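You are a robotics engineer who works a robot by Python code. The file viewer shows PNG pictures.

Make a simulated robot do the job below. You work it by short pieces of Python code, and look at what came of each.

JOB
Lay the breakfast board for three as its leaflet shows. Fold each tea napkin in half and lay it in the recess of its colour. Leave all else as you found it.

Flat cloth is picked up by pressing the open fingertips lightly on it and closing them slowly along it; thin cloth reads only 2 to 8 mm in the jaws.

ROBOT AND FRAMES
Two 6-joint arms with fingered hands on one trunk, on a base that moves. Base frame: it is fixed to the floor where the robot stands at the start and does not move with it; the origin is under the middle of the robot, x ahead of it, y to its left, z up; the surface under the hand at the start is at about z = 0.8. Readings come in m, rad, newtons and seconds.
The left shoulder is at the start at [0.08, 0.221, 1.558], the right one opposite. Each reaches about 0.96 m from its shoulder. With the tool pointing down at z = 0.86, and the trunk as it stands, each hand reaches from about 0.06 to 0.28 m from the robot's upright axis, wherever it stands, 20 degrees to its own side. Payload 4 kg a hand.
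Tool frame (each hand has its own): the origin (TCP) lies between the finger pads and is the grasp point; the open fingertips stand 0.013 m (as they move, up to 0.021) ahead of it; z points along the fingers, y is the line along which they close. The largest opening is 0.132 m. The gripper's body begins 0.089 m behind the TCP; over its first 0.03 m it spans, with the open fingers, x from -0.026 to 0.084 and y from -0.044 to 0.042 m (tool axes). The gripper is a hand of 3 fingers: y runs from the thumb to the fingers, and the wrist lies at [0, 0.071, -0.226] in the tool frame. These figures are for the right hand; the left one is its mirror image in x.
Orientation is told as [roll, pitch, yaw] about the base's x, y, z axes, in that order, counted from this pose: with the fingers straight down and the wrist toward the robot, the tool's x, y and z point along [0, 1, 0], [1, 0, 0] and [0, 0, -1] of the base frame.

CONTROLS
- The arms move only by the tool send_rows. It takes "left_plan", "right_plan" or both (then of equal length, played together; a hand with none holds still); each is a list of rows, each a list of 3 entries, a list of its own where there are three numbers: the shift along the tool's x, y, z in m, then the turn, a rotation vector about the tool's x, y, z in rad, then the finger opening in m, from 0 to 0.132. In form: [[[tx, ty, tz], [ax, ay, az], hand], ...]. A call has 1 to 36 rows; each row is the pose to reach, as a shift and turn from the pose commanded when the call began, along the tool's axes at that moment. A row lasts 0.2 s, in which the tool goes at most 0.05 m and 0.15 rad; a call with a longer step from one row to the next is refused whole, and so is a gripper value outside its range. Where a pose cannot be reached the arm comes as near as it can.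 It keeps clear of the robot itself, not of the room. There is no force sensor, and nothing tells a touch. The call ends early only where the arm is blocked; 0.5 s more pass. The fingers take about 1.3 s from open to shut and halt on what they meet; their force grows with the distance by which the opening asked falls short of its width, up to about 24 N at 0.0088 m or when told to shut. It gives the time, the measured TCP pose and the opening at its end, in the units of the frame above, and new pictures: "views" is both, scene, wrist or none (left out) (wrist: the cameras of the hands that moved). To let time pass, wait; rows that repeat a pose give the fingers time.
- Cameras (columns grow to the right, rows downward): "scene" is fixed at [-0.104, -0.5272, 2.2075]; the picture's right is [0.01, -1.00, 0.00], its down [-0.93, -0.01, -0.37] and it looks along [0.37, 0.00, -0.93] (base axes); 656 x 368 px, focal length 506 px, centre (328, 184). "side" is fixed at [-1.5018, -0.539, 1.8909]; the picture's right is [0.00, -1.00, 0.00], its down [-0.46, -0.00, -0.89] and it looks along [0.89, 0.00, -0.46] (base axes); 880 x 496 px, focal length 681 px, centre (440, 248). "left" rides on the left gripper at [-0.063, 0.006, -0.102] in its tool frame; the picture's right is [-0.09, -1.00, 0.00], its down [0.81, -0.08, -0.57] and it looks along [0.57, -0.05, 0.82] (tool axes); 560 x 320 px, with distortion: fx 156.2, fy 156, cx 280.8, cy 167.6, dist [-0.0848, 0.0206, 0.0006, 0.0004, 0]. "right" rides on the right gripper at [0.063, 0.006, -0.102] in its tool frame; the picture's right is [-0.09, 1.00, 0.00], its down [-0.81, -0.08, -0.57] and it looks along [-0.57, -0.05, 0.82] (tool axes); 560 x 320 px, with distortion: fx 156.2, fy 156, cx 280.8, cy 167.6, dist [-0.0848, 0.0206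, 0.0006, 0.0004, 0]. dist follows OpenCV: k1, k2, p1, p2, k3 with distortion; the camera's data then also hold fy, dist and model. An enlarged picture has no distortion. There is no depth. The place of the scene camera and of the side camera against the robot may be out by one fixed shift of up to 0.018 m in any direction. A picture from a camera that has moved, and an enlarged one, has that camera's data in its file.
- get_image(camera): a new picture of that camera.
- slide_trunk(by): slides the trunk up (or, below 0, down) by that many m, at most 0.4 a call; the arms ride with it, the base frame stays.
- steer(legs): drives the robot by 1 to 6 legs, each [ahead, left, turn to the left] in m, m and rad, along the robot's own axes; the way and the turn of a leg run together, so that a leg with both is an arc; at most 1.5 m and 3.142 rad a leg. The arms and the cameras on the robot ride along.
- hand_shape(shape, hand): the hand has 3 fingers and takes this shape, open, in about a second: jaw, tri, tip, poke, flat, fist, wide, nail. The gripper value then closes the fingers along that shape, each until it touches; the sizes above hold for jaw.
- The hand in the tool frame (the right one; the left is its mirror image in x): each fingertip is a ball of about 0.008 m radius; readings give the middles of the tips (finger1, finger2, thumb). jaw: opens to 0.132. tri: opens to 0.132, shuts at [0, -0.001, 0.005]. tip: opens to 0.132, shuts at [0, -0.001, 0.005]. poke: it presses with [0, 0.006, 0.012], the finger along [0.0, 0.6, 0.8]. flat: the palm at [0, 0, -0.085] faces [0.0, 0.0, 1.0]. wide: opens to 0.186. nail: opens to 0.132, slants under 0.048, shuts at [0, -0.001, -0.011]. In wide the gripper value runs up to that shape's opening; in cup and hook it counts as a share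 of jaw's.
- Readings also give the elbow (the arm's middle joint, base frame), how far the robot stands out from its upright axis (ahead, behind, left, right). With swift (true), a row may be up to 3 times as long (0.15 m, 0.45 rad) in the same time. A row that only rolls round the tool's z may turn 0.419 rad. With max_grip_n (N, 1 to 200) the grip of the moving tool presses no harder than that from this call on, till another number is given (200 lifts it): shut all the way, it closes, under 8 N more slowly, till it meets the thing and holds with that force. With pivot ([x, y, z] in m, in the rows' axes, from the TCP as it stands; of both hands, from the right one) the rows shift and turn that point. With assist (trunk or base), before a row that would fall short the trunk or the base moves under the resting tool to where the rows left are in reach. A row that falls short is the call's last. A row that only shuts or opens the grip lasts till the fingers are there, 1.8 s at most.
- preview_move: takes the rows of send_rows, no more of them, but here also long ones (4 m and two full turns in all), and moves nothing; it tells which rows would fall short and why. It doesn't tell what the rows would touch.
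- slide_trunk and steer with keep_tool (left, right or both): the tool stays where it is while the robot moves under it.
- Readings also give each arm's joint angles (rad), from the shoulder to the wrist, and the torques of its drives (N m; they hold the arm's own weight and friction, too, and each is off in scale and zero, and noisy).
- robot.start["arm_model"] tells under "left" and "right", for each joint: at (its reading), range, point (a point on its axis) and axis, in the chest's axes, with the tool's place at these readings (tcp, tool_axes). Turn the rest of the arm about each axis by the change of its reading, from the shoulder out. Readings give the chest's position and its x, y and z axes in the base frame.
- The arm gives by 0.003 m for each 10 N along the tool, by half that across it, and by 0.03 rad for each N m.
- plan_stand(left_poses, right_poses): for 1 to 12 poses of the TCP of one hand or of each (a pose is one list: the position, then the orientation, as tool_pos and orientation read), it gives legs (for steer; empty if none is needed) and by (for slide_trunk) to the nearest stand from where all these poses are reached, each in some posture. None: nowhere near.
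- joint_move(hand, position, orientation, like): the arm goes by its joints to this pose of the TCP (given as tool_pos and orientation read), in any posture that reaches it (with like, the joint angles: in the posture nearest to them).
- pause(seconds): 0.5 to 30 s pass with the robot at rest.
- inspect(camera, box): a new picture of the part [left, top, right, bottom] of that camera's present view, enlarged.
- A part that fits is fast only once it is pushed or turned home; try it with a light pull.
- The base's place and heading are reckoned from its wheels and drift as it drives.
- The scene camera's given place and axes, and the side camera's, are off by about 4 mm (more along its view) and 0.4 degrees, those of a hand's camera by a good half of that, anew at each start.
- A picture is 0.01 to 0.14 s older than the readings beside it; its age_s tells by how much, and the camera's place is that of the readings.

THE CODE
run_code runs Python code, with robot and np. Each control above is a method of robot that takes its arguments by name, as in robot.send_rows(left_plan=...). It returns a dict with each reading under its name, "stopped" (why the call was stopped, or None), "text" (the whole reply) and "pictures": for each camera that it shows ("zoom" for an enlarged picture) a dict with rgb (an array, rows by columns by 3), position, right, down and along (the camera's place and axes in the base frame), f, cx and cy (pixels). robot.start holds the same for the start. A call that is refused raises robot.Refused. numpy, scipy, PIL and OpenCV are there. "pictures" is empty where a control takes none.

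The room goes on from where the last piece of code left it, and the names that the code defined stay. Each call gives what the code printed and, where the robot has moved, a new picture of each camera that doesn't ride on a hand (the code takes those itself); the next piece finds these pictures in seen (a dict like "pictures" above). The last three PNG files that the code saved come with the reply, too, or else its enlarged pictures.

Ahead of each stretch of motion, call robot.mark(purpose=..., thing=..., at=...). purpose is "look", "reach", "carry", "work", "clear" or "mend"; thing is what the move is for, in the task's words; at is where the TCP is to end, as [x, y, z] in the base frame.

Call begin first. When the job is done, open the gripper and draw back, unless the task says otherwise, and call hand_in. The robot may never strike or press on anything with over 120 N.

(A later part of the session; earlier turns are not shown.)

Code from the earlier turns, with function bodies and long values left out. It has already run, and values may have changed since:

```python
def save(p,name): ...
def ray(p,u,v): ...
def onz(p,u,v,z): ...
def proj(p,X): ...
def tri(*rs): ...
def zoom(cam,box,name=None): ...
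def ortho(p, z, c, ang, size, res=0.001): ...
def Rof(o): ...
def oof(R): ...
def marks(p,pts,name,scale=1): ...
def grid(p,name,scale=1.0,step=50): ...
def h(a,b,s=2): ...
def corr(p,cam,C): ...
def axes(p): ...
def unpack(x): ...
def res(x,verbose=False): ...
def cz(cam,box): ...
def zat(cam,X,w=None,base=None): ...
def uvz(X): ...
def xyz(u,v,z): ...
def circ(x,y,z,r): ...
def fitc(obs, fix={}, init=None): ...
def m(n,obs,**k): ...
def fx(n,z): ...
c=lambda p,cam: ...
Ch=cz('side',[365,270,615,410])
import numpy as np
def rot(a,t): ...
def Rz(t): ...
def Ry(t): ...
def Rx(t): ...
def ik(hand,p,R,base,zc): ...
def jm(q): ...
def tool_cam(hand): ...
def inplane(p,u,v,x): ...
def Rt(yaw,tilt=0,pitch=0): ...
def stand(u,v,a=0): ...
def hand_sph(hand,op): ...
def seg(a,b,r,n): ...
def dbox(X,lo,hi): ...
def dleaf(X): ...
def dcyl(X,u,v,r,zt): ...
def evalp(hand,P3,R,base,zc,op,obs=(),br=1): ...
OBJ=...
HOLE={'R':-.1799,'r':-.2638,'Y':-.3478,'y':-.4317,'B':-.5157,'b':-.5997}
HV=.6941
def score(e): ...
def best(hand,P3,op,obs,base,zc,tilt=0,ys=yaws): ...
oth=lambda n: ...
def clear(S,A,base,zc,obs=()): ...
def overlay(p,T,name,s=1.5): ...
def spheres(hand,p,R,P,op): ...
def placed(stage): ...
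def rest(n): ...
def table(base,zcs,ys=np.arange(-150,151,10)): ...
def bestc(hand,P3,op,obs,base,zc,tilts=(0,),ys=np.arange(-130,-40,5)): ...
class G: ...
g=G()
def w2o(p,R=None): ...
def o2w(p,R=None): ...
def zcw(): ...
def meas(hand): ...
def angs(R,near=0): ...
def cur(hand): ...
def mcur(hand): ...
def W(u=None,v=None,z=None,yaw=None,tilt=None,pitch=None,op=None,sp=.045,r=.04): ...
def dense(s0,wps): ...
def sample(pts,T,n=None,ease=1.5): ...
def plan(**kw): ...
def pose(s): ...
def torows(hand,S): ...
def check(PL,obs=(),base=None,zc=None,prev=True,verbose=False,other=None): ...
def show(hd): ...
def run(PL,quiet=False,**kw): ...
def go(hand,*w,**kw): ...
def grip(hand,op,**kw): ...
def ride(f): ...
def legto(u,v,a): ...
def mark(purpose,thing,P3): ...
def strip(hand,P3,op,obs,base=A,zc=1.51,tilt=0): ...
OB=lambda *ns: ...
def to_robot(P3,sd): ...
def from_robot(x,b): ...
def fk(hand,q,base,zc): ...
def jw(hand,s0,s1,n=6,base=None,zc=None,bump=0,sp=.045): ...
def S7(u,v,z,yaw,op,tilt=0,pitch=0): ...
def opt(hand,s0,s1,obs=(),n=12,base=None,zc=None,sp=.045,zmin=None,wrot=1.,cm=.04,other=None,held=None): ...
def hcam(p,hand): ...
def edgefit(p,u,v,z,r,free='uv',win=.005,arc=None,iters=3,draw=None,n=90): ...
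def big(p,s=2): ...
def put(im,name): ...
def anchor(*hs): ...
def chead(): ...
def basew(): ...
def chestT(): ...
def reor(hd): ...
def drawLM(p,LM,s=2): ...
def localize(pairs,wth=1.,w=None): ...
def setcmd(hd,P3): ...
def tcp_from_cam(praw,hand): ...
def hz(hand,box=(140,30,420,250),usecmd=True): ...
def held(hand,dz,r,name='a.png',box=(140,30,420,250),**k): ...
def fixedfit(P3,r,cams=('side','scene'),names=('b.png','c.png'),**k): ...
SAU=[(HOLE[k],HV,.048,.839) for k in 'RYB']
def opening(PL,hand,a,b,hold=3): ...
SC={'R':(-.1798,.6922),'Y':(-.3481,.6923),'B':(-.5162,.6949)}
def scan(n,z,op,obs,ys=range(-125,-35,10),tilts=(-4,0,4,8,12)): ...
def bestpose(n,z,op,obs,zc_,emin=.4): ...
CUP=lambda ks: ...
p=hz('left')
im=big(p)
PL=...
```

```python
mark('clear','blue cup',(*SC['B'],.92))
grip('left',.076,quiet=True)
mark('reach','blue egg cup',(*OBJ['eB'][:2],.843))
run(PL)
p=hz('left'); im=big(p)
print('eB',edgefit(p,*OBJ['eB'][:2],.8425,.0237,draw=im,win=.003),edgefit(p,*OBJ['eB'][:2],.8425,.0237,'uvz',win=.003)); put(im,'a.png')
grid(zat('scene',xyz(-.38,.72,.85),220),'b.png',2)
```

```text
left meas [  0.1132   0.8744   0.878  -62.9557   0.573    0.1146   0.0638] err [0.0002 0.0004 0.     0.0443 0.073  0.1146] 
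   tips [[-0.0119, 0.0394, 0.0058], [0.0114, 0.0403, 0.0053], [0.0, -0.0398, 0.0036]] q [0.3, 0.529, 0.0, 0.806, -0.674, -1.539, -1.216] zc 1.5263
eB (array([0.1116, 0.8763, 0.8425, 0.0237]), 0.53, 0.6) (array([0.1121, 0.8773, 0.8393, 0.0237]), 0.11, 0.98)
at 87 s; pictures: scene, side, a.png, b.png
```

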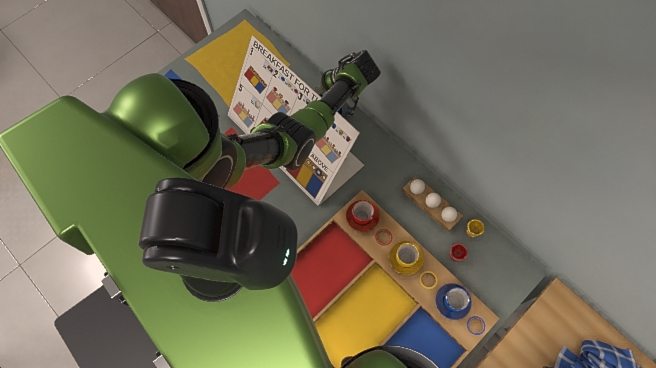

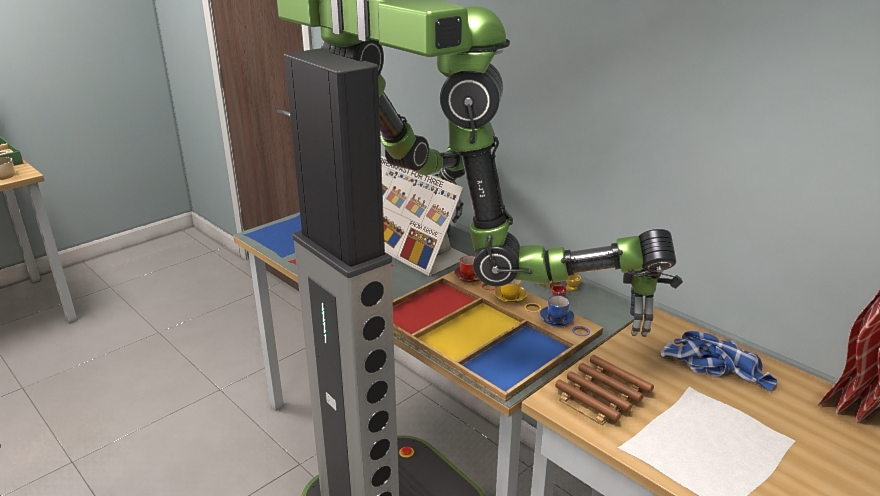

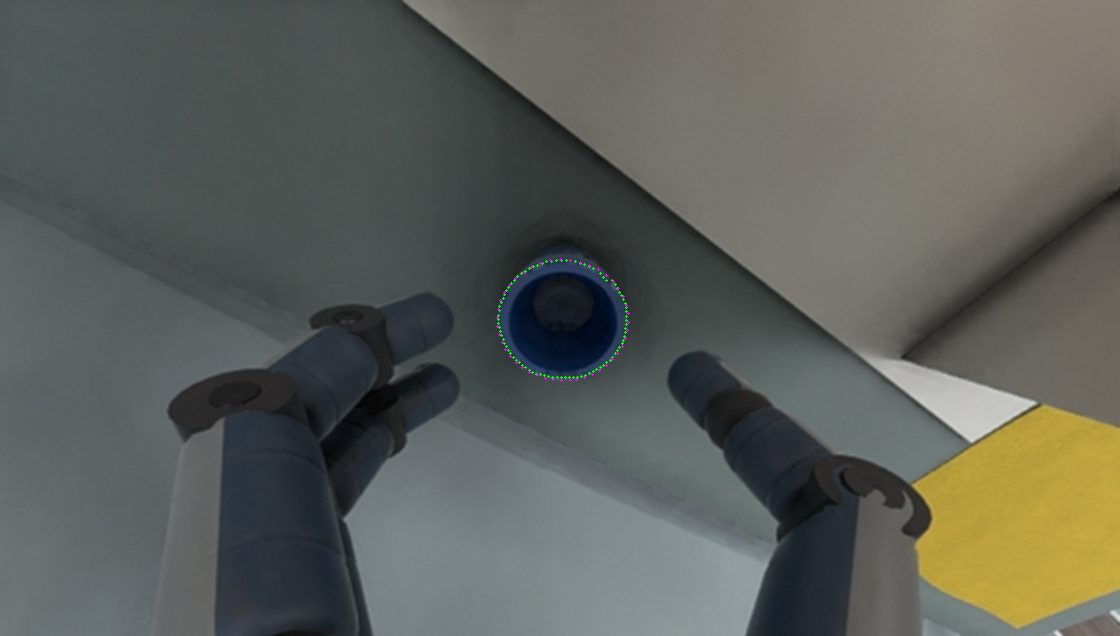

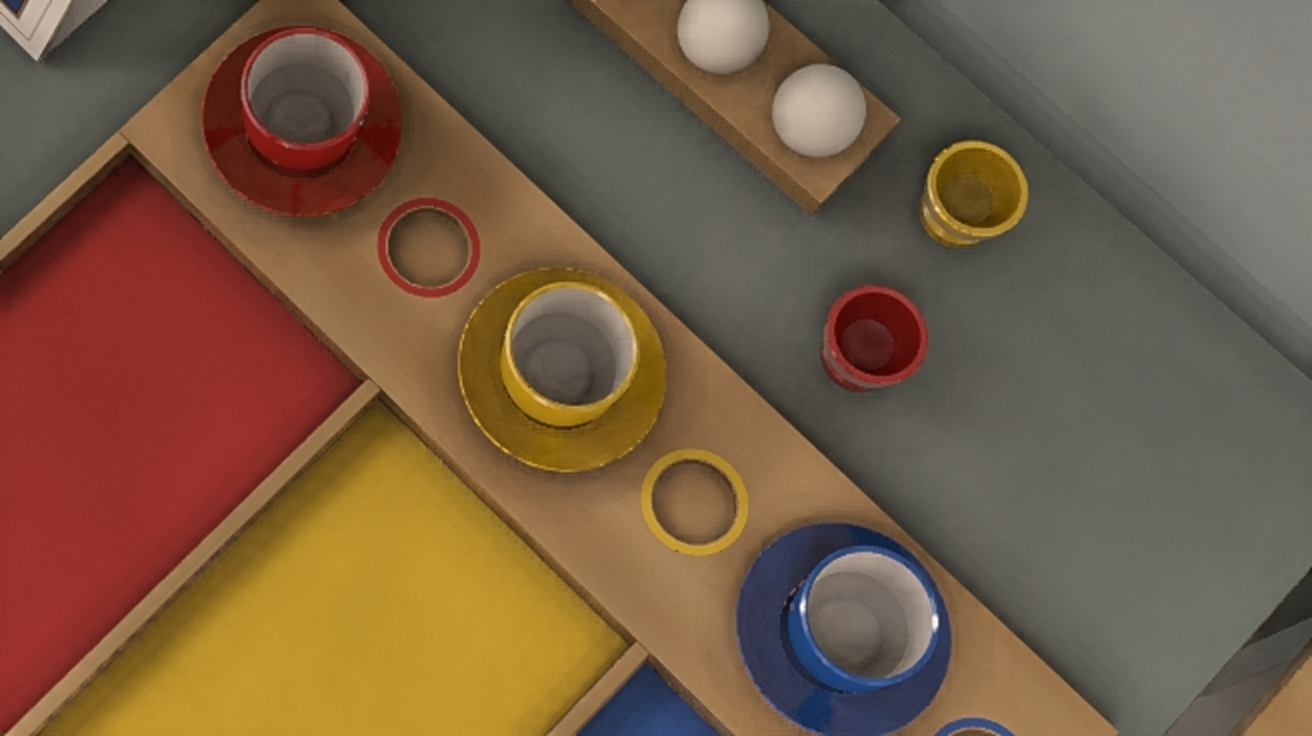

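```python
PL=plan(left=[W(.112,.8755,.8425,-63,.3,op=.064,sp=.013)]); check(PL,[])
run(PL)
grip('left',.03,max_grip_n=6)
assert .033<g.st['left_opening']<.05
p,im,off=held('left',0,.0237,win=.002)
zc=zcw()
for y in range(-235,-185,5):
    e=evalp('left',(HOLE['b'],HV,.86),Rt(y),basew(),zc,.06,SAU+CUP('B')); print(y,None if e is None else (e[0].round(2),int(e[1]['obj']*1000)))
```

```text
left 5 rows {'wall': (23, 5), 'leaf': (20, 5), 'table': (125, 5), 'col': (192, 1), 'obj': (1000, 1)} jm [1.57 1.54 0.49 2.18 0.47 1.79] |q6|min 1.41 dq 0.09
arm-arm 317 mm row 1
preview: every row is in reach
left meas [  0.1121   0.8756   0.8422 -62.9566   0.5157   0.2292   0.0638] err [ 0.0001  0.0001 -0.0003  0.0434  0.2157  0.2292] 
   tips [[-0.0119, 0.0394, 0.0058], [0.0114, 0.0403, 0.0053], [0.0, -0.0398, 0.0036]] q [0.298, 0.634, 0.0, 0.504, -0.686, -1.389, -1.093] zc 1.5263
left meas [  0.112    0.8756   0.8419 -63.127    0.5157   0.0573   0.042 ] err [-0.      0.0001 -0.0006 -0.127   0.2157  0.0573] 
   tips [[-0.0119, 0.0298, 0.0038], [0.0121, 0.0289, 0.0056], [-0.0007, -0.0279, 0.005]] q [0.297, 0.634, 0.0, 0.503, -0.686, -1.389, -1.093] zc 1.5263
held offset uvz [-0.0015  0.0035 -0.0027] (0.18, 0.88)
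-235 (array([-0.94,  0.58,  0.67, -0.08, -0.55, -3.02]), 5)
-230 (array([-0.95,  0.58,  0.66, -0.2 , -0.56, -2.84]), 5)
-225 (array([-0.96,  0.59,  0.65, -0.31, -0.58, -2.68]), 5)
-220 (array([-0.97,  0.6 ,  0.63, -0.41, -0.61, -2.52]), 6)
-215 (array([-0.99,  0.62,  0.6 , -0.5 , -0.64, -2.37]), 8)
-210 (array([-0.99,  0.64,  0.56, -0.58, -0.67, -2.22]), 10)
-205 (array([-1.  ,  0.66,  0.52, -0.65, -0.7 , -2.09]), 12)
-200 (array([-1.01,  0.7 ,  0.45, -0.71, -0.74, -1.96]), 15)
-195 (array([-1.02,  0.75,  0.35, -0.77, -0.76, -1.81]), 18)
-190 None
at 90 s; pictures: scene, side, a.png
```

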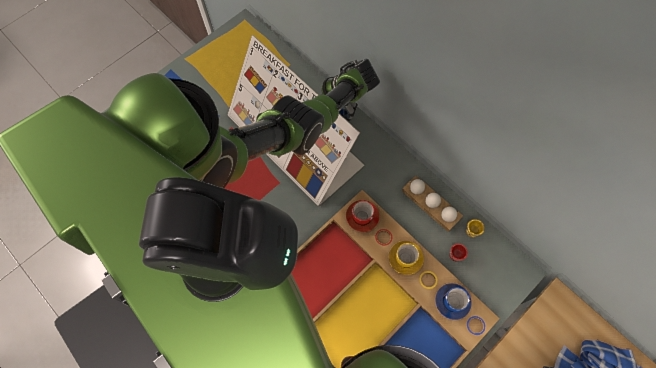

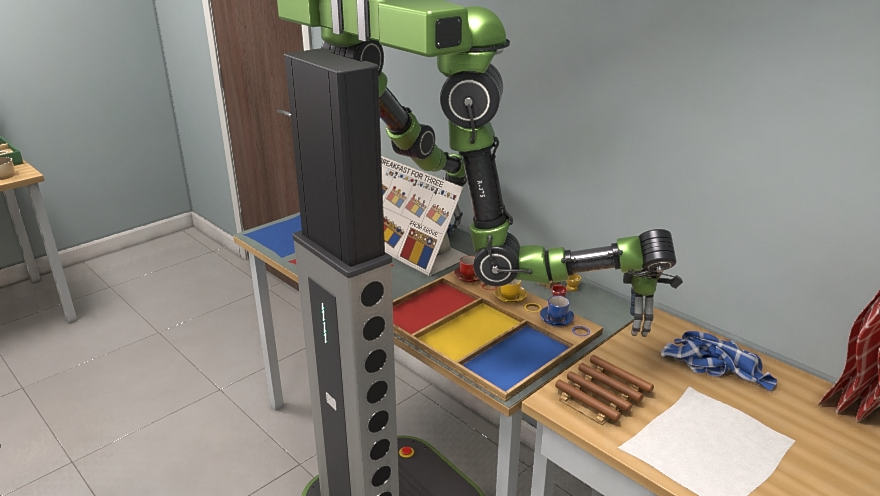

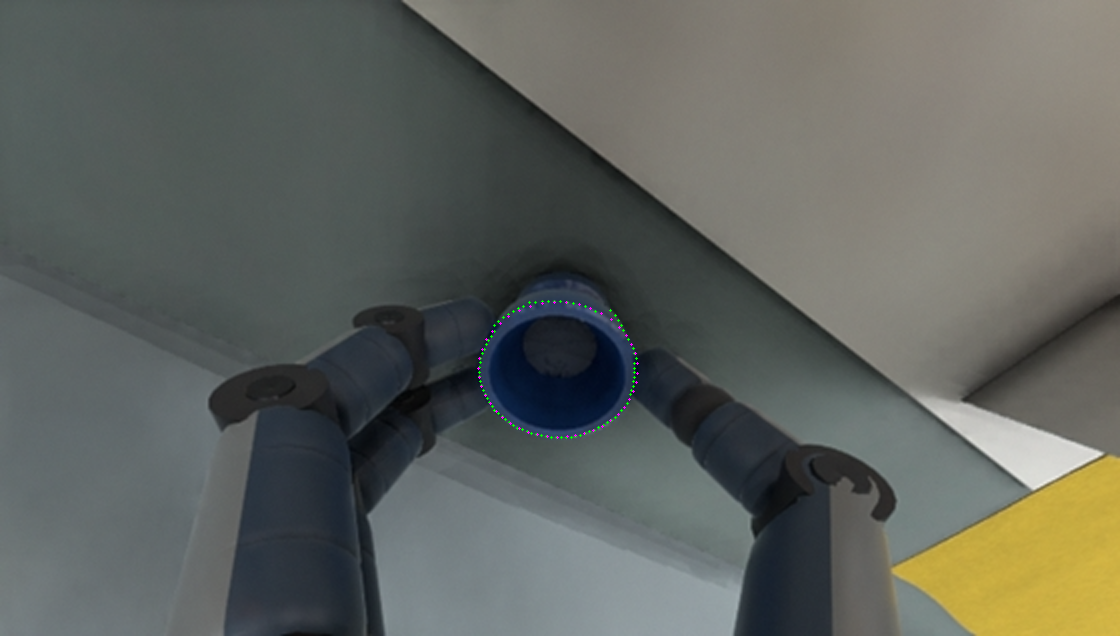

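```python
yb=np.array([np.sin(np.radians(-205)),np.cos(np.radians(-205))]); tb=np.array([HOLE['b'],HV])-.002*yb; print(tb)
PL=plan(left=[W(z=.888,sp=.018,r=.02),W(.03,.887,.897,-75,sp=.035,r=.06),W(-.12,.886,.92,-94,r=.06),W(-.28,.81,.95,-132,r=.1),W(-.50,.765,.945,-185,r=.06),W(tb[0]+.003,tb[1]+.008,.93,-205,sp=.035,r=.025),W(*tb,.874,sp=.02)])
check(PL,SAU+CUP('RYB')+OB('g1','g2','g3','eR'))
print(PL['left'].round(3)[-9:])
```

```text
[-0.6005  0.6959]
left 27 rows {'wall': (23, 1), 'leaf': (21, 1), 'table': (131, 1), 'col': (81, 23), 'obj': (24, 27)} jm [0.87 1.41 0.55 2.16 0.36 0.7 ] |q6|min 0.76 dq 0.13
arm-arm 97 mm row 25
preview: every row is in reach
[[  -0.453    0.774    0.946 -173.629    0.3      0.       0.03 ]
 [  -0.486    0.765    0.944 -181.366    0.3      0.       0.03 ]
 [  -0.52     0.75     0.941 -188.934    0.3      0.       0.03 ]
 [  -0.55     0.734    0.937 -195.312    0.3      0.       0.03 ]
 [  -0.579    0.716    0.933 -201.132    0.3      0.       0.03 ]
 [  -0.597    0.703    0.918 -204.653    0.3      0.       0.03 ]
 [  -0.599    0.699    0.898 -205.       0.3      0.       0.03 ]
 [  -0.6      0.697    0.88  -205.       0.3      0.       0.03 ]
 [  -0.601    0.696    0.874 -205.       0.3      0.       0.03 ]]
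at 90 s; pictures: scene, side
```

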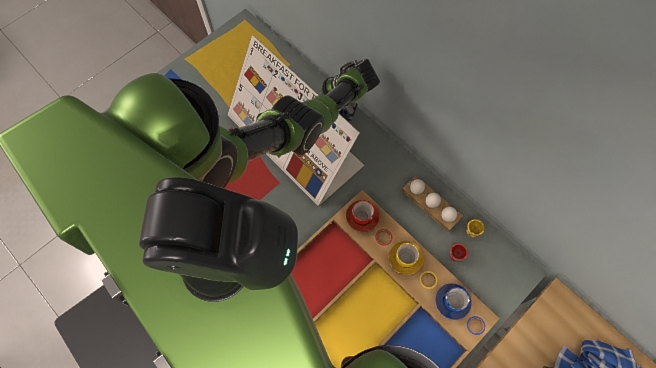

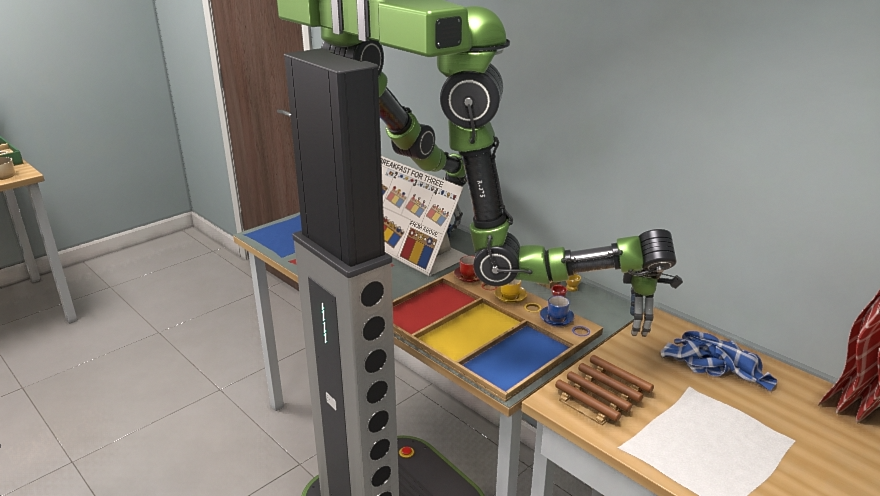

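```python
mark('carry','blue egg cup',(*tb,.86))
run(PL)
p=hz('left',(200,90,360,210)); im=big(p); c0=cur('left')
print('rim',edgefit(p,HOLE['b'],HV,c0[2],.0234,draw=im,win=.002),'ring',edgefit(p,HOLE['b'],HV,.825,.0244,draw=im,win=.003)); put(im,'a.png')
o=fixedfit((HOLE['b'],HV,c0[2]),.0236,win=.002)
```

```text
left meas [  -0.6023    0.6956    0.8735 -205.0587    0.0573    0.        0.0412] err [-0.0017 -0.0003 -0.0005 -0.0587 -0.2427 -0.    ] 
   tips [[-0.0124, 0.028, 0.0049], [0.0121, 0.0289, 0.0056], [-0.0007, -0.0279, 0.005]] q [-1.004, 0.648, 0.0, 0.581, -0.62, -0.74, -2.128] zc 1.5263
rim (array([-0.6003,  0.6926,  0.874 ,  0.0234]), 0.35, 0.83) ring (array([-0.5995,  0.6918,  0.825 ,  0.0244]), 0.1, 0.68)
side (array([-0.6012,  0.6951,  0.874 ,  0.0236]), 0.53, 0.64)
scene (array([-0.602 ,  0.6961,  0.874 ,  0.0236]), 0.95, 0.42)
at 97 s; pictures: scene, side, a.png, b.png, c.png
```

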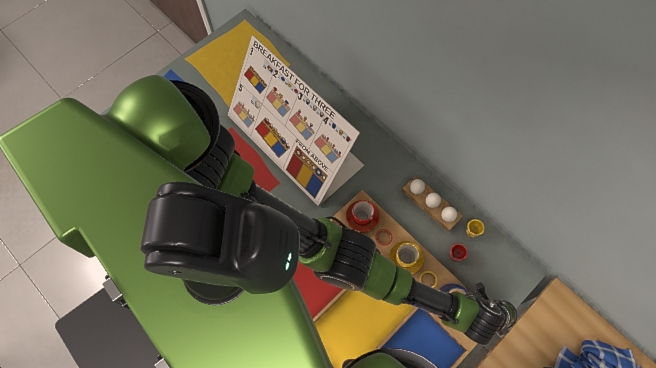

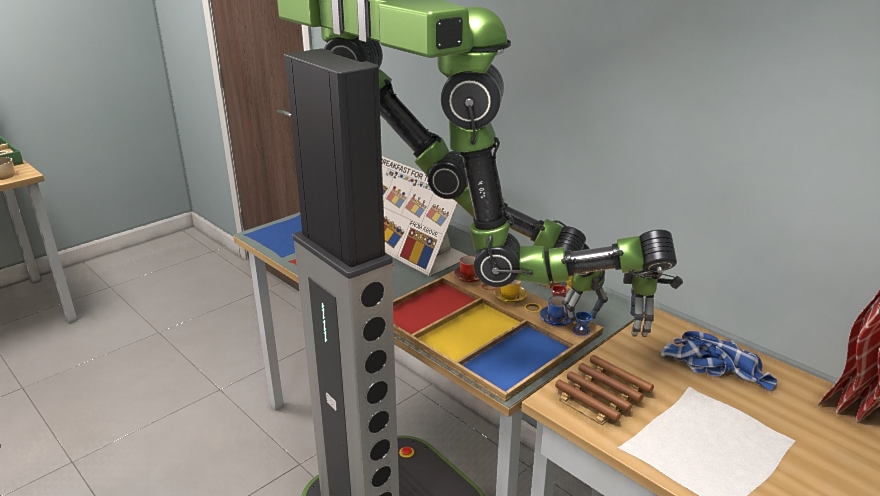

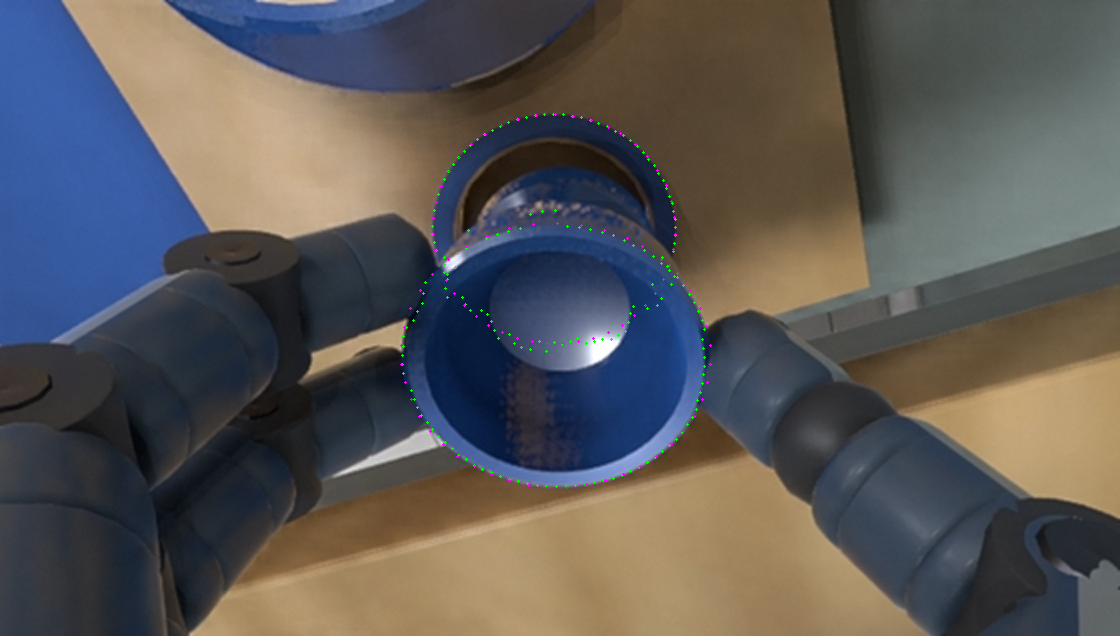

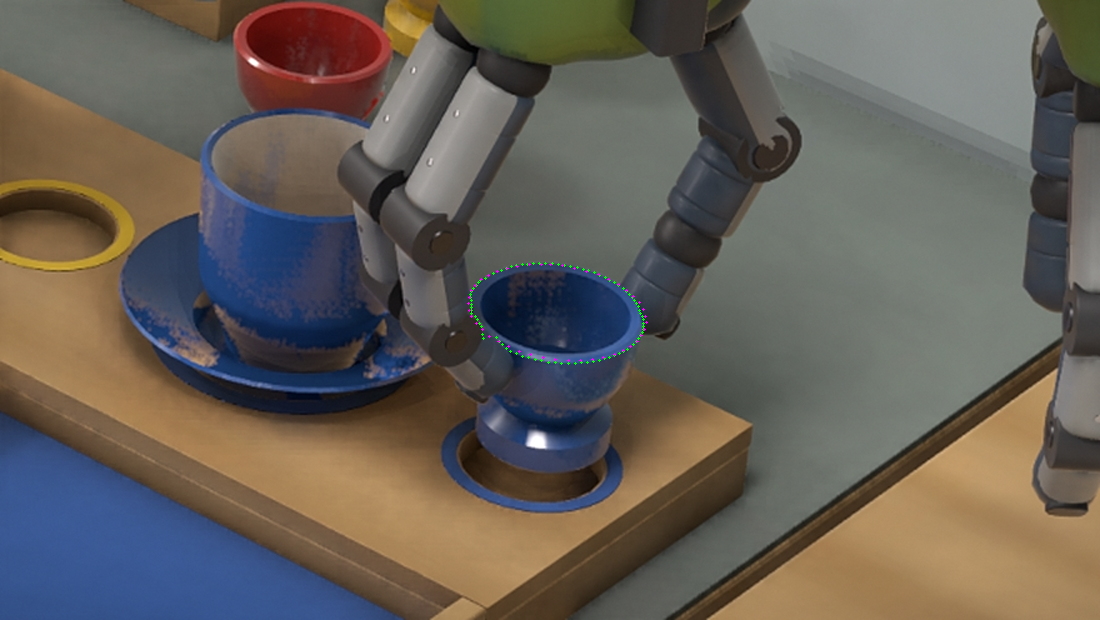

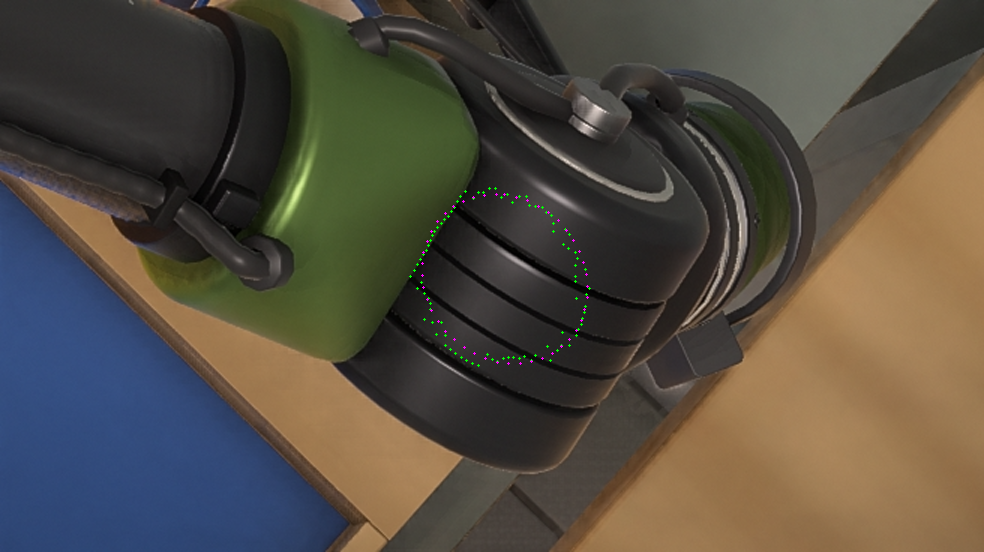

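```python
c0=cur('left')
go('left',W(c0[0]+.0012,c0[1]-.0012,.870,sp=.008,r=.002),W(z=.860,sp=.005))
p=hz('left',(200,90,360,210)); im=big(p); c0=cur('left')
print('rim',edgefit(p,HOLE['b'],HV,c0[2],.0234,draw=im,win=.002)); put(im,'a.png')
o=fixedfit((HOLE['b'],HV,c0[2]),.0236,win=.002,cams=('side',))
```

```text
left meas [  -0.6012    0.6944    0.8588 -205.0587    0.0573    0.        0.0412] err [-0.0018 -0.0003 -0.0012 -0.0587 -0.2427 -0.    ] 
   tips [[-0.0124, 0.028, 0.0049], [0.0121, 0.0289, 0.0056], [-0.0007, -0.0279, 0.005]] q [-1.005, 0.702, 0.0, 0.435, -0.688, -0.667, -2.039] zc 1.5263
rim (array([-0.5989,  0.6915,  0.86  ,  0.0234]), 0.35, 0.83)
side (array([-0.6003,  0.6949,  0.86  ,  0.0236]), 0.48, 0.69)
at 98 s; pictures: scene, side, a.png, b.png
```

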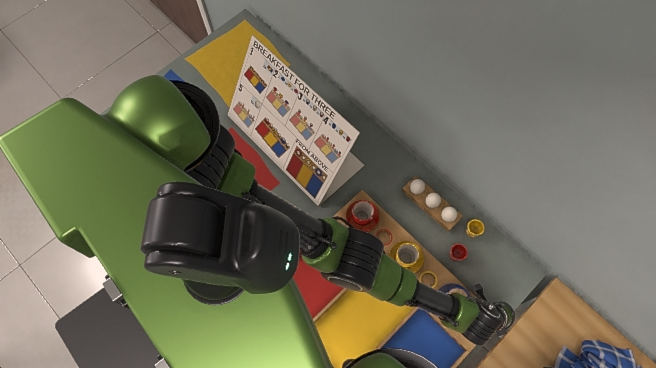

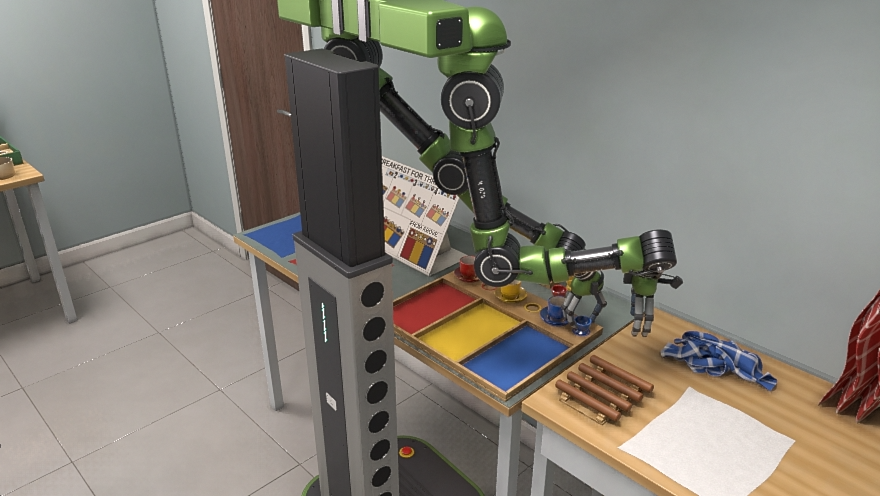

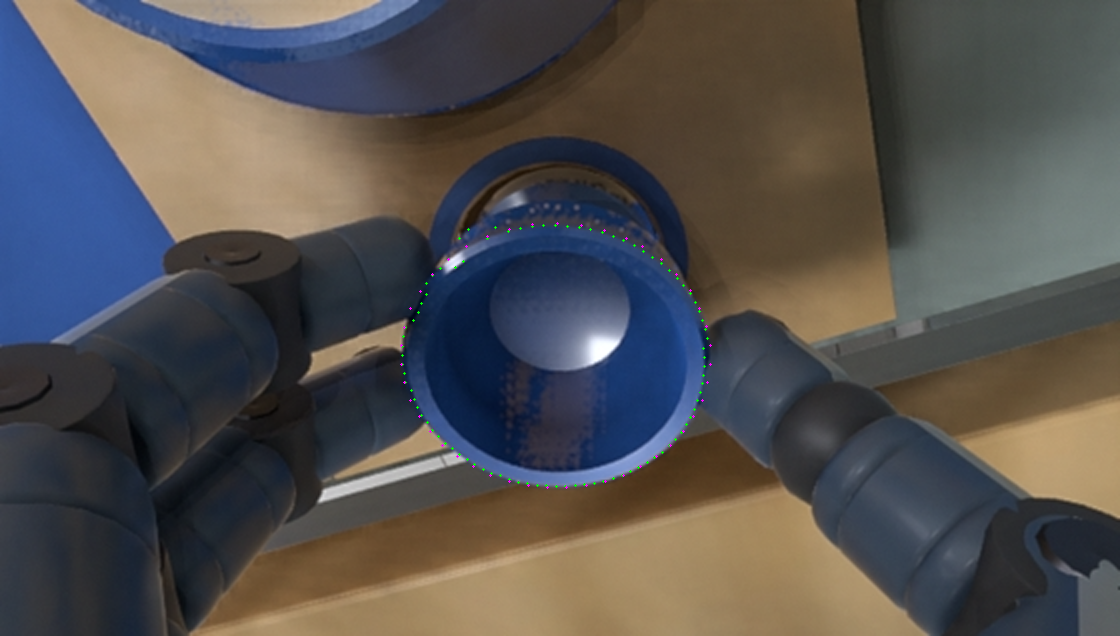

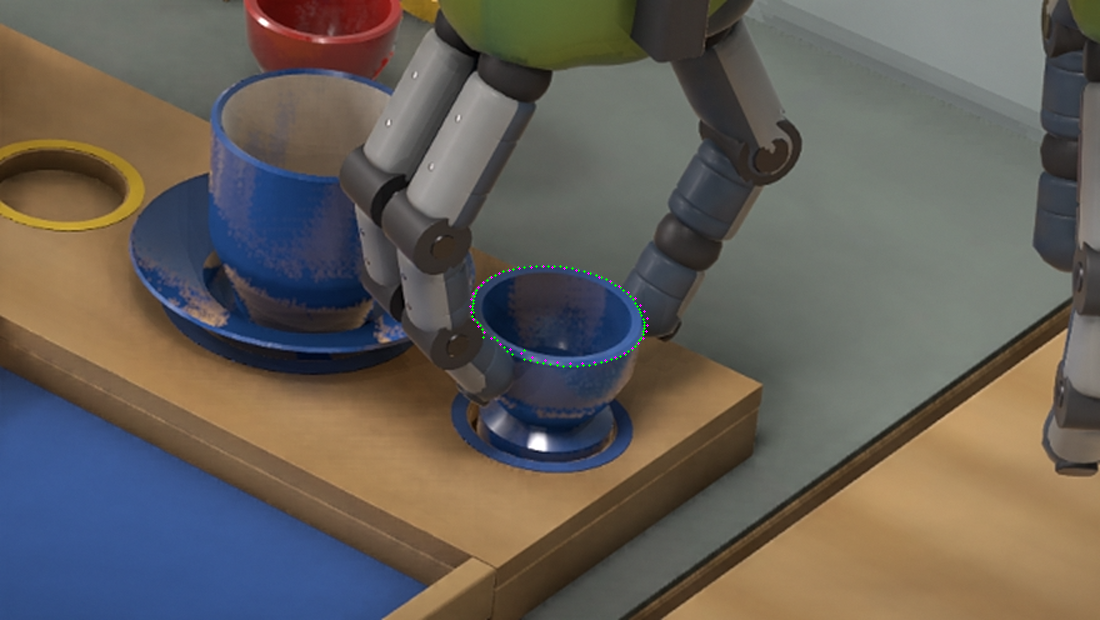

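```python
# recess geometry
for n,uv in [('R far-left',(478,54)),('R near-left',(50,259)),('div1 far r',(724,177)),('div1 near r',(300,406)),('div2 far r',(998,315)),('div2 near r',(572,575)),('B far right',(1288,465)),('B near right',(865,752))]:
    print(n,uvz(onz(Ch,*h(*uv,1.75),.825))[:2])
o_,d_=ray(Ch,*h(483,80,1.75)); o_=uvz(o_); d_=uvz(d_); print('floor',o_+d_*(.633-o_[1])/d_[1])
EGG=[(HOLE[k],HV,.024,.903) for k in 'ryb']; BOARDOBS=SAU+CUP('RYB')+EGG
def pair(uc,vc,z,lean=0,sep=.082,op=.03,rot=0,far='left'):
    """lean>0: wrists toward -u"""
    s=np.sin(np.radians(rot));c=np.cos(np.radians(rot));sg=1 if far=='left' else -1
    return {'left':S7(uc+sg*sep*s,vc+sg*sep*c,z,90+rot,op,0,-lean),'right':S7(uc-sg*sep*s,vc-sg*sep*c,z,-90+rot,op,0,lean)}
def pscore(Pp,base,zc_,obs=(),det=False):
    E={hd:evalp(hd,s[:3],Rt(*s[3:6]),base,zc_,s[6],obs) for hd,s in Pp.items()}
    if None in E.values(): return -1
    a,b=[np.vstack(e[2:]) for e in E.values()]
    aa=(np.linalg.norm(a[:,None,:3]-b[None,:,:3],axis=2)-a[:,None,3]-b[None,:,3]).min()
    if det: print({hd:(e[0].round(2),{k:int(v*1000) for k,v in e[1].items()}) for hd,e in E.items()},'aa',int(aa*1000))
    return min(min(score(e) for e in E.values()),aa+.02)
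for zc_ in [1.32,1.38,1.44]:
  for v0 in [-.04,.04]:
    print('zc',zc_,'v0',v0)
    for nm,z,lean in [('pinch',.813,0),('lift',.96,0),('lay',.835,30)]:
        print('  ',nm,[(round(y,2),int(pscore(pair(.5,.49,z,lean),stand(.5-y,v0),zc_)*1000)) for y in np.arange(-.25,.36,.1)])
  print('  yellow',[(v0,a,int(pscore(pair(.494,.788,.813),stand(.30,v0,a),zc_)*1000),int(pscore(pair(.494,.788,.96),stand(.30,v0,a),zc_)*1000)) for v0 in (.2,.26) for a in (0,10)])
```

```text
R far-left [-0.129   0.6259]
R near-left [-0.1264  0.3495]
div1 far r [-0.2955  0.6275]
div1 near r [-0.2952  0.3523]
div2 far r [-0.4632  0.6285]
div2 near r [-0.4636  0.3507]
B far right [-0.6242  0.6271]
B near right [-0.6223  0.3514]
floor [-0.1256  0.633   0.8055]
zc 1.32 v0 -0.04
   pinch [(np.float64(-0.25), -1000), (np.float64(-0.15), 37), (np.float64(-0.05), 37), (np.float64(0.05), 37), (np.float64(0.15), 32), (np.float64(0.25), 3), (np.float64(0.35), -23)]
   lift [(np.float64(-0.25), -88), (np.float64(-0.15), -47), (np.float64(-0.05), -5), (np.float64(0.05), 32), (np.float64(0.15), -3), (np.float64(0.25), -33), (np.float64(0.35), -54)]
   lay [(np.float64(-0.25), -1000), (np.float64(-0.15), -1000), (np.float64(-0.05), 34), (np.float64(0.05), 35), (np.float64(0.15), 30), (np.float64(0.25), 7), (np.float64(0.35), -10)]
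zc 1.32 v0 0.04
   pinch [(np.float64(-0.25), -19), (np.float64(-0.15), 27), (np.float64(-0.05), 32), (np.float64(0.05), 22), (np.float64(0.15), 20), (np.float64(0.25), -11), (np.float64(0.35), -39)]
   lift [(np.float64(-0.25), -109), (np.float64(-0.15), -57), (np.float64(-0.05), -9), (np.float64(0.05), 9), (np.float64(0.15), -28), (np.float64(0.25), -63), (np.float64(0.35), -91)]
   lay [(np.float64(-0.25), -1000), (np.float64(-0.15), 10), (np.float64(-0.05), 25), (np.float64(0.05), 34), (np.float64(0.15), 14), (np.float64(0.25), -8), (np.float64(0.35), -28)]
  yellow [(0.2, 0, 14, -2), (0.2, 10, 14, 10), (0.26, 0, 14, -17), (0.26, 10, 13, -3)]
zc 1.38 v0 -0.04
   pinch [(np.float64(-0.25), -1000), (np.float64(-0.15), 37), (np.float64(-0.05), 37), (np.float64(0.05), 37), (np.float64(0.15), 37), (np.float64(0.25), 17), (np.float64(0.35), -4)]
   lift [(np.float64(-0.25), -56), (np.float64(-0.15), -11), (np.float64(-0.05), 33), (np.float64(0.05), 37), (np.float64(0.15), 11), (np.float64(0.25), -17), (np.float64(0.35), -40)]
   lay [(np.float64(-0.25), -1000), (np.float64(-0.15), -1000), (np.float64(-0.05), 33), (np.float64(0.05), 33), (np.float64(0.15), 34), (np.float64(0.25), 34), (np.float64(0.35), 17)]
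zc 1.38 v0 0.04
   pinch [(np.float64(-0.25), 20), (np.float64(-0.15), 25), (np.float64(-0.05), 37), (np.float64(0.05), 37), (np.float64(0.15), 37), (np.float64(0.25), 1), (np.float64(0.35), -24)]
   lift [(np.float64(-0.25), -75), (np.float64(-0.15), -16), (np.float64(-0.05), 36), (np.float64(0.05), 37), (np.float64(0.15), 3), (np.float64(0.25), -33), (np.float64(0.35), -62)]
   lay [(np.float64(-0.25), -1000), (np.float64(-0.15), 22), (np.float64(-0.05), 25), (np.float64(0.05), 33), (np.float64(0.15), 35), (np.float64(0.25), 19), (np.float64(0.35), -3)]
  yellow [(0.2, 0, 14, 10), (0.2, 10, 14, 14), (0.26, 0, 14, -2), (0.26, 10, 14, 8)]
zc 1.44 v0 -0.04
   pinch [(np.float64(-0.25), -1000), (np.float64(-0.15), -1000), (np.float64(-0.05), 37), (np.float64(0.05), 37), (np.float64(0.15), 37), (np.float64(0.25), 33), (np.float64(0.35), -1000)]
   lift [(np.float64(-0.25), -21), (np.float64(-0.15), 26), (np.float64(-0.05), 37), (np.float64(0.05), 37), (np.float64(0.15), 26), (np.float64(0.25), -3), (np.float64(0.35), -29)]
   lay [(np.float64(-0.25), -1000), (np.float64(-0.15), -1000), (np.float64(-0.05), -1000), (np.float64(0.05), 32), (np.float64(0.15), 32), (np.float64(0.25), 32), (np.float64(0.35), 33)]
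zc 1.44 v0 0.04
   pinch [(np.float64(-0.25), -1000), (np.float64(-0.15), 25), (np.float64(-0.05), 37), (np.float64(0.05), 37), (np.float64(0.15), 37), (np.float64(0.25), 21), (np.float64(0.35), -15)]
   lift [(np.float64(-0.25), -37), (np.float64(-0.15), 25), (np.float64(-0.05), 37), (np.float64(0.05), 37), (np.float64(0.15), 16), (np.float64(0.25), -18), (np.float64(0.35), -40)]
   lay [(np.float64(-0.25), -1000), (np.float64(-0.15), -1000), (np.float64(-0.05), 26), (np.float64(0.05), 32), (np.float64(0.15), 33), (np.float64(0.25), 33), (np.float64(0.35), 28)]
  yellow [(0.2, 0, 14, 14), (0.2, 10, -1000, 14), (0.26, 0, 14, 11), (0.26, 10, 14, 14)]
at 98 s; pictures: none, as the robot has not moved
```

```python
o_,d_=ray(Ch,*h(483,80,1.75)); o_=uvz(o_); d_=uvz(d_); print('floor',o_+d_*(.627-o_[1])/d_[1])
ys=np.arange(-230,-100,10); bw=basew()
def strip2(hand,P3,op,obs,zc_):
    out=[]
    for y in ys:
        e=evalp(hand,P3,Rt(y),bw,zc_,op,obs)
        if score(e)>.02: out.append('%d:%d(%.1f)'%(y,score(e)*1000,e[0][4]))
    return ' '.join(out)
for hd in ['left','right']:
    print(hd)
    for n in ['eR','eY','g1','g2','g3']: print(' ',n,strip2(hd,(*OBJ[n][:2],.842),.062,[OBJ[k] for k in ['eR','eY','g1','g2','g3'] if k!=n and (n[0]=='e' or k[0]=='g')],1.41))
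    for n in 'ryb':
        for z in (.86,.95): print(' ',n,z,strip2(hd,(HOLE[n],HV,z),.062,SAU+CUP('RYB'),1.41))
```

```text
floor [-0.1316  0.627   0.8105]
left
  eR -230:30(-1.0) -210:28(-1.0) -200:45(-1.0) -190:41(-1.1) -180:38(-1.2) -170:37(-1.3) -160:39(-1.3) -150:42(-1.4) -140:47(-1.5) -130:50(-1.6) -120:50(-1.7) -110:50(-1.8)
  eY -200:27(-0.9) -190:25(-0.9) -180:25(-1.0) -170:25(-1.1) -160:27(-1.2) -150:30(-1.2) -140:34(-1.3) -130:29(-1.3)
  g1 -230:26(-1.2) -220:33(-1.1) -210:39(-1.1) -180:49(-1.1) -170:43(-1.1) -160:36(-1.2) -150:29(-1.3) -140:22(-1.4)
  g2 -220:21(-1.0) -190:42(-1.0) -180:48(-1.1) -170:44(-1.1) -160:37(-1.2) -150:29(-1.3) -140:22(-1.4)
  g3 -220:21(-1.0) -200:20(-1.0) -190:42(-1.0) -180:47(-1.1) -170:47(-1.2) -160:48(-1.2) -150:41(-1.3) -140:34(-1.4) -130:27(-1.5) -120:21(-1.6)
  r 0.86 -230:25(-1.2) -220:22(-1.1) -200:30(-1.1) -190:41(-1.2) -180:43(-1.3) -170:41(-1.4) -160:35(-1.5) -150:30(-1.6) -140:26(-1.7) -130:25(-1.8) -120:24(-1.9)
  r 0.95 -230:40(-1.5) -190:40(-1.5) -180:40(-1.5) -170:40(-1.6) -160:40(-1.7) -150:41(-1.8) -140:40(-1.9)
  y 0.86 -210:30(-1.2) -200:35(-1.2) -190:41(-1.3) -180:47(-1.4) -170:41(-1.5) -160:35(-1.6) -150:30(-1.7) -140:26(-1.8) -130:25(-1.9)
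  y 0.95 -210:50(-1.4) -200:50(-1.4) -190:50(-1.5) -180:50(-1.6) -170:50(-1.7) -160:50(-1.8) -150:44(-1.9)
  b 0.86 -220:26(-1.0) -210:30(-1.0) -200:35(-1.1) -190:41(-1.2) -180:48(-1.3) -170:50(-1.4) -160:46(-1.5) -150:40(-1.5) -140:34(-1.6)
  b 0.95 -220:50(-1.2) -210:50(-1.3) -200:50(-1.3) -190:50(-1.4) -180:50(-1.5) -170:50(-1.6) -160:50(-1.7) -150:50(-1.7) -140:50(-1.8) -130:32(-1.9)
right
  eR -230:50(-1.4) -220:50(-1.3) -210:50(-1.2) -200:45(-1.2) -190:41(-1.1) -160:38(-1.1) -150:42(-1.1) -140:47(-1.2) -130:50(-1.3) -120:50(-1.4) -110:50(-1.5)
  eY -230:27(-1.3) -220:30(-1.2) -210:30(-1.2) -200:27(-1.1) -190:25(-1.0) -160:27(-1.0) -150:27(-1.0)
  g1 -230:26(-1.4) -220:33(-1.3) -210:39(-1.3) -200:46(-1.2) -190:49(-1.1) -180:49(-1.0) -170:43(-1.0) -140:22(-0.9)
  g2 -220:21(-1.3) -210:28(-1.3) -200:35(-1.2) -190:42(-1.1) -180:48(-1.0) -170:43(-1.0) -140:22(-1.0)
  g3 -220:21(-1.3) -210:28(-1.2) -200:35(-1.1) -190:42(-1.1) -180:47(-1.0) -150:41(-1.0) -140:34(-1.1) -130:27(-1.1) -120:21(-1.2)
  r 0.86 -230:25(-1.8) -220:26(-1.7) -210:30(-1.6) -200:35(-1.5) -190:35(-1.4) -180:35(-1.3) -170:36(-1.2) -160:35(-1.2) -130:25(-1.2) -120:24(-1.2) -110:22(-1.3)
  r 0.95 -220:43(-1.9) -210:47(-1.8) -200:43(-1.7) -190:41(-1.6) -180:40(-1.5) -170:40(-1.5) -160:33(-1.4) -130:46(-1.4) -120:50(-1.5) -110:50(-1.5)
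  y 0.86 -230:25(-1.6) -220:26(-1.5) -210:30(-1.4) -200:35(-1.3) -190:41(-1.2) -180:39(-1.2) -150:30(-1.2) -140:26(-1.2) -130:25(-1.3) -120:25(-1.4) -110:23(-1.5)
  y 0.95 -230:45(-1.8) -220:43(-1.7) -210:41(-1.6) -200:40(-1.5) -190:40(-1.5) -180:24(-1.4) -150:39(-1.4) -140:41(-1.5) -130:44(-1.6) -120:50(-1.7) -110:50(-1.8)
  b 0.86 -230:25(-1.3) -220:26(-1.2) -210:27(-1.2) -180:25(-1.2) -170:27(-1.2) -160:32(-1.3) -150:39(-1.4) -140:34(-1.5) -130:29(-1.6) -120:26(-1.7) -110:25(-1.8)
  b 0.95 -230:49(-1.6) -220:44(-1.5) -210:41(-1.4) -180:35(-1.4) -170:47(-1.5) -160:50(-1.5) -150:50(-1.6) -140:50(-1.7) -130:50(-1.8) -120:29(-1.9)
at 98 s; pictures: none, as the robot has not moved
```

```python
zc=zcw()
def strip2(hand,P3,op,obs,zc_):
    out=[]
    for y in ys:
        e=evalp(hand,P3,Rt(y),bw,zc_,op,obs)
        if score(e)>.02: out.append('%d:%d(%.1f,%.1f)'%(y,score(e)*1000,e[0][2],e[0][4]))
    return ' '.join(out)
for hd in ['left','right']:
    print(hd)
    for n in ['eR','eY','g1','g2','g3']: print(' ',n,strip2(hd,(*OBJ[n][:2],.84),.062,[OBJ[k] for k in ['eR','eY','g1','g2','g3'] if k!=n and (n[0]=='e' or k[0]=='g')],zc))
    for n in 'ryb':
        for z in (.86,): print(' ',n,z,strip2(hd,(HOLE[n],HV,z),.062,SAU+CUP('RYB'),zc))
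```

```text
left
  eR -230:50(0.9,-0.6) -210:50(0.9,-0.6) -200:45(0.9,-0.7) -190:41(0.8,-0.7) -180:38(0.8,-0.8) -170:37(0.7,-0.9) -160:39(0.6,-1.0) -150:42(0.4,-1.1)
  eY 
  g1 -230:26(1.1,-0.8) -220:33(1.1,-0.8) -210:39(1.1,-0.7) -190:27(1.1,-0.7) -180:49(1.1,-0.7) -170:43(1.1,-0.8) -160:36(1.1,-0.9) -150:29(1.0,-1.0) -140:22(0.9,-1.1)
  g2 -220:21(1.0,-0.7) -210:22(1.0,-0.7) -190:42(1.0,-0.7) -180:48(1.0,-0.7) -170:44(1.0,-0.8) -160:37(0.9,-0.9) -150:29(0.8,-1.0) -140:22(0.8,-1.1)
  g3 -220:21(0.9,-0.6) -200:35(0.9,-0.6) -190:42(0.8,-0.7) -180:47(0.8,-0.7) -170:47(0.7,-0.8) -160:48(0.7,-0.9) -150:41(0.6,-1.0) -140:34(0.3,-1.0)
  r 0.86 -230:25(1.7,-0.9) -220:26(1.7,-0.8) -200:35(1.7,-0.8) -190:41(1.7,-0.9) -180:43(1.7,-1.0) -170:41(1.6,-1.1) -160:35(1.6,-1.2) -150:30(1.6,-1.3) -140:26(1.5,-1.4) -130:25(1.5,-1.5) -120:24(1.5,-1.6) -110:22(1.4,-1.7)
  y 0.86 -220:24(1.4,-0.8) -210:30(1.4,-0.8) -200:35(1.3,-0.9) -190:41(1.3,-1.0) -180:48(1.3,-1.1) -170:41(1.2,-1.2) -160:35(1.2,-1.3) -150:30(1.1,-1.4) -140:26(1.1,-1.5) -130:25(1.0,-1.6) -120:25(0.9,-1.7) -110:23(0.9,-1.7)
  b 0.86 -230:25(0.7,-0.6) -220:26(0.6,-0.6) -210:30(0.6,-0.7) -200:35(0.4,-0.7)
right
  eR -230:50(1.2,-1.2) -220:50(1.2,-1.1) -210:50(1.2,-1.0) -200:45(1.3,-0.9) -190:41(1.3,-0.8) -180:32(1.3,-0.7) -160:39(1.3,-0.7) -150:42(1.3,-0.8) -140:47(1.3,-0.9) -130:50(1.2,-1.0) -120:50(1.2,-1.1) -110:50(1.1,-1.2)
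  eY -230:27(0.6,-1.0) -220:30(0.7,-0.9) -210:30(0.8,-0.8) -200:27(0.8,-0.7) -190:25(0.9,-0.7) -180:25(0.9,-0.6) -160:27(0.9,-0.6) -150:27(0.9,-0.7)
  g1 -190:49(0.4,-0.7) -180:49(0.5,-0.6) -170:43(0.6,-0.5) -160:36(0.6,-0.5) -140:22(0.6,-0.5)
  g2 -220:21(0.3,-1.0) -210:28(0.5,-0.9) -200:35(0.7,-0.8) -190:42(0.7,-0.7) -180:48(0.8,-0.7) -170:44(0.8,-0.6) -150:29(0.8,-0.6) -140:22(0.8,-0.6)
  g3 -220:21(0.7,-1.0) -210:28(0.8,-0.9) -200:35(0.8,-0.8) -190:42(0.9,-0.7) -180:47(0.9,-0.7) -170:21(0.9,-0.6) -150:41(0.9,-0.7) -140:34(0.9,-0.7) -130:27(0.9,-0.8) -120:21(0.8,-0.9)
  r 0.86 -230:25(1.3,-1.5) -220:26(1.3,-1.4) -210:30(1.4,-1.3) -200:35(1.4,-1.2) -190:35(1.5,-1.1) -180:35(1.5,-1.0) -170:36(1.5,-0.9) -160:35(1.5,-0.8) -130:25(1.5,-0.9) -120:24(1.5,-0.9) -110:22(1.5,-1.0)
  y 0.86 -230:25(1.6,-1.3) -220:26(1.6,-1.2) -210:30(1.6,-1.1) -200:35(1.7,-1.0) -190:40(1.7,-0.9) -180:40(1.7,-0.8) -160:30(1.7,-0.8) -150:30(1.7,-0.9) -140:26(1.7,-1.0) -130:25(1.7,-1.1) -120:25(1.6,-1.2) -110:23(1.6,-1.3)
  b 0.86 -230:25(1.7,-1.0) -220:26(1.7,-0.9) -210:28(1.7,-0.9) -180:26(1.7,-0.8) -170:29(1.7,-0.9) -160:33(1.7,-1.0) -150:40(1.6,-1.1) -140:34(1.6,-1.2) -130:29(1.6,-1.3) -120:26(1.5,-1.5) -110:25(1.5,-1.6)
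at 98 s; pictures: none, as the robot has not moved
```

```python
c0=cur('left'); setcmd('left',c0[:3]+[-.001,0,-.0006])
PL=plan(left=[W(z=.925,op=.06,sp=.028,r=.025),W(-.53,.78,.93,-195,r=.05),W(*OBJ['eR'][:2],.905,-185,sp=.035,r=.015),W(z=.878,op=.064,sp=.018)])
PL['left'][:,6]=np.r_[[.06]*4,[.064]*(len(PL['left'])-4)]
ECB=[(HOLE['b'],HV,.024,.86)]
check(PL,SAU+CUP('RYB')+OB('eR','eY','g3')+ECB)
mark('clear','blue egg cup',(HOLE['b'],HV,.92))
grip('left',.06,quiet=True)
mark('reach','red egg cup',(*OBJ['eR'][:2],.843))
run(PL)
p=hz('left'); im=big(p)
print('eR',edgefit(p,*OBJ['eR'][:2],.8425,.0234,draw=im,win=.003),'eY',edgefit(p,*OBJ['eY'][:2],.8425,.0234,draw=im,win=.003)); put(im,'a.png')
o=fixedfit((HOLE['b'],HV,.8595),.0236,win=.002)
```

```text
left 11 rows {'wall': (112, 10), 'leaf': (257, 11), 'table': (151, 1), 'col': (81, 3), 'obj': (6, 1)} jm [0.87 1.53 0.55 2.25 1.02 0.68] |q6|min 0.73 dq 0.17
arm-arm 96 mm row 2
preview: every row is in reach
left meas [  -0.437     0.8059    0.8803 -185.0047    0.1146   -0.2292    0.0632] err [ 0.002  -0.0021  0.0023 -0.0047 -0.1854 -0.2292] 
   tips [[-0.0122, 0.0401, 0.0049], [0.0124, 0.0386, 0.0047], [0.0004, -0.0411, 0.0043]] q [-0.693, 0.408, 0.0, 1.004, -0.541, -0.913, -2.224] zc 1.526
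eR (array([-0.4403,  0.8072,  0.8425,  0.0234]), 0.37, 1.0) eY (array([-0.4279,  0.8935,  0.8425,  0.0234]), 0.31, 0.97)
side (array([-0.6003,  0.6941,  0.8595,  0.0236]), 0.13, 0.97)
scene (array([-0.6005,  0.6941,  0.8595,  0.0236]), 0.15, 0.79)
at 102 s; pictures: scene, side, a.png, b.png, c.png
```

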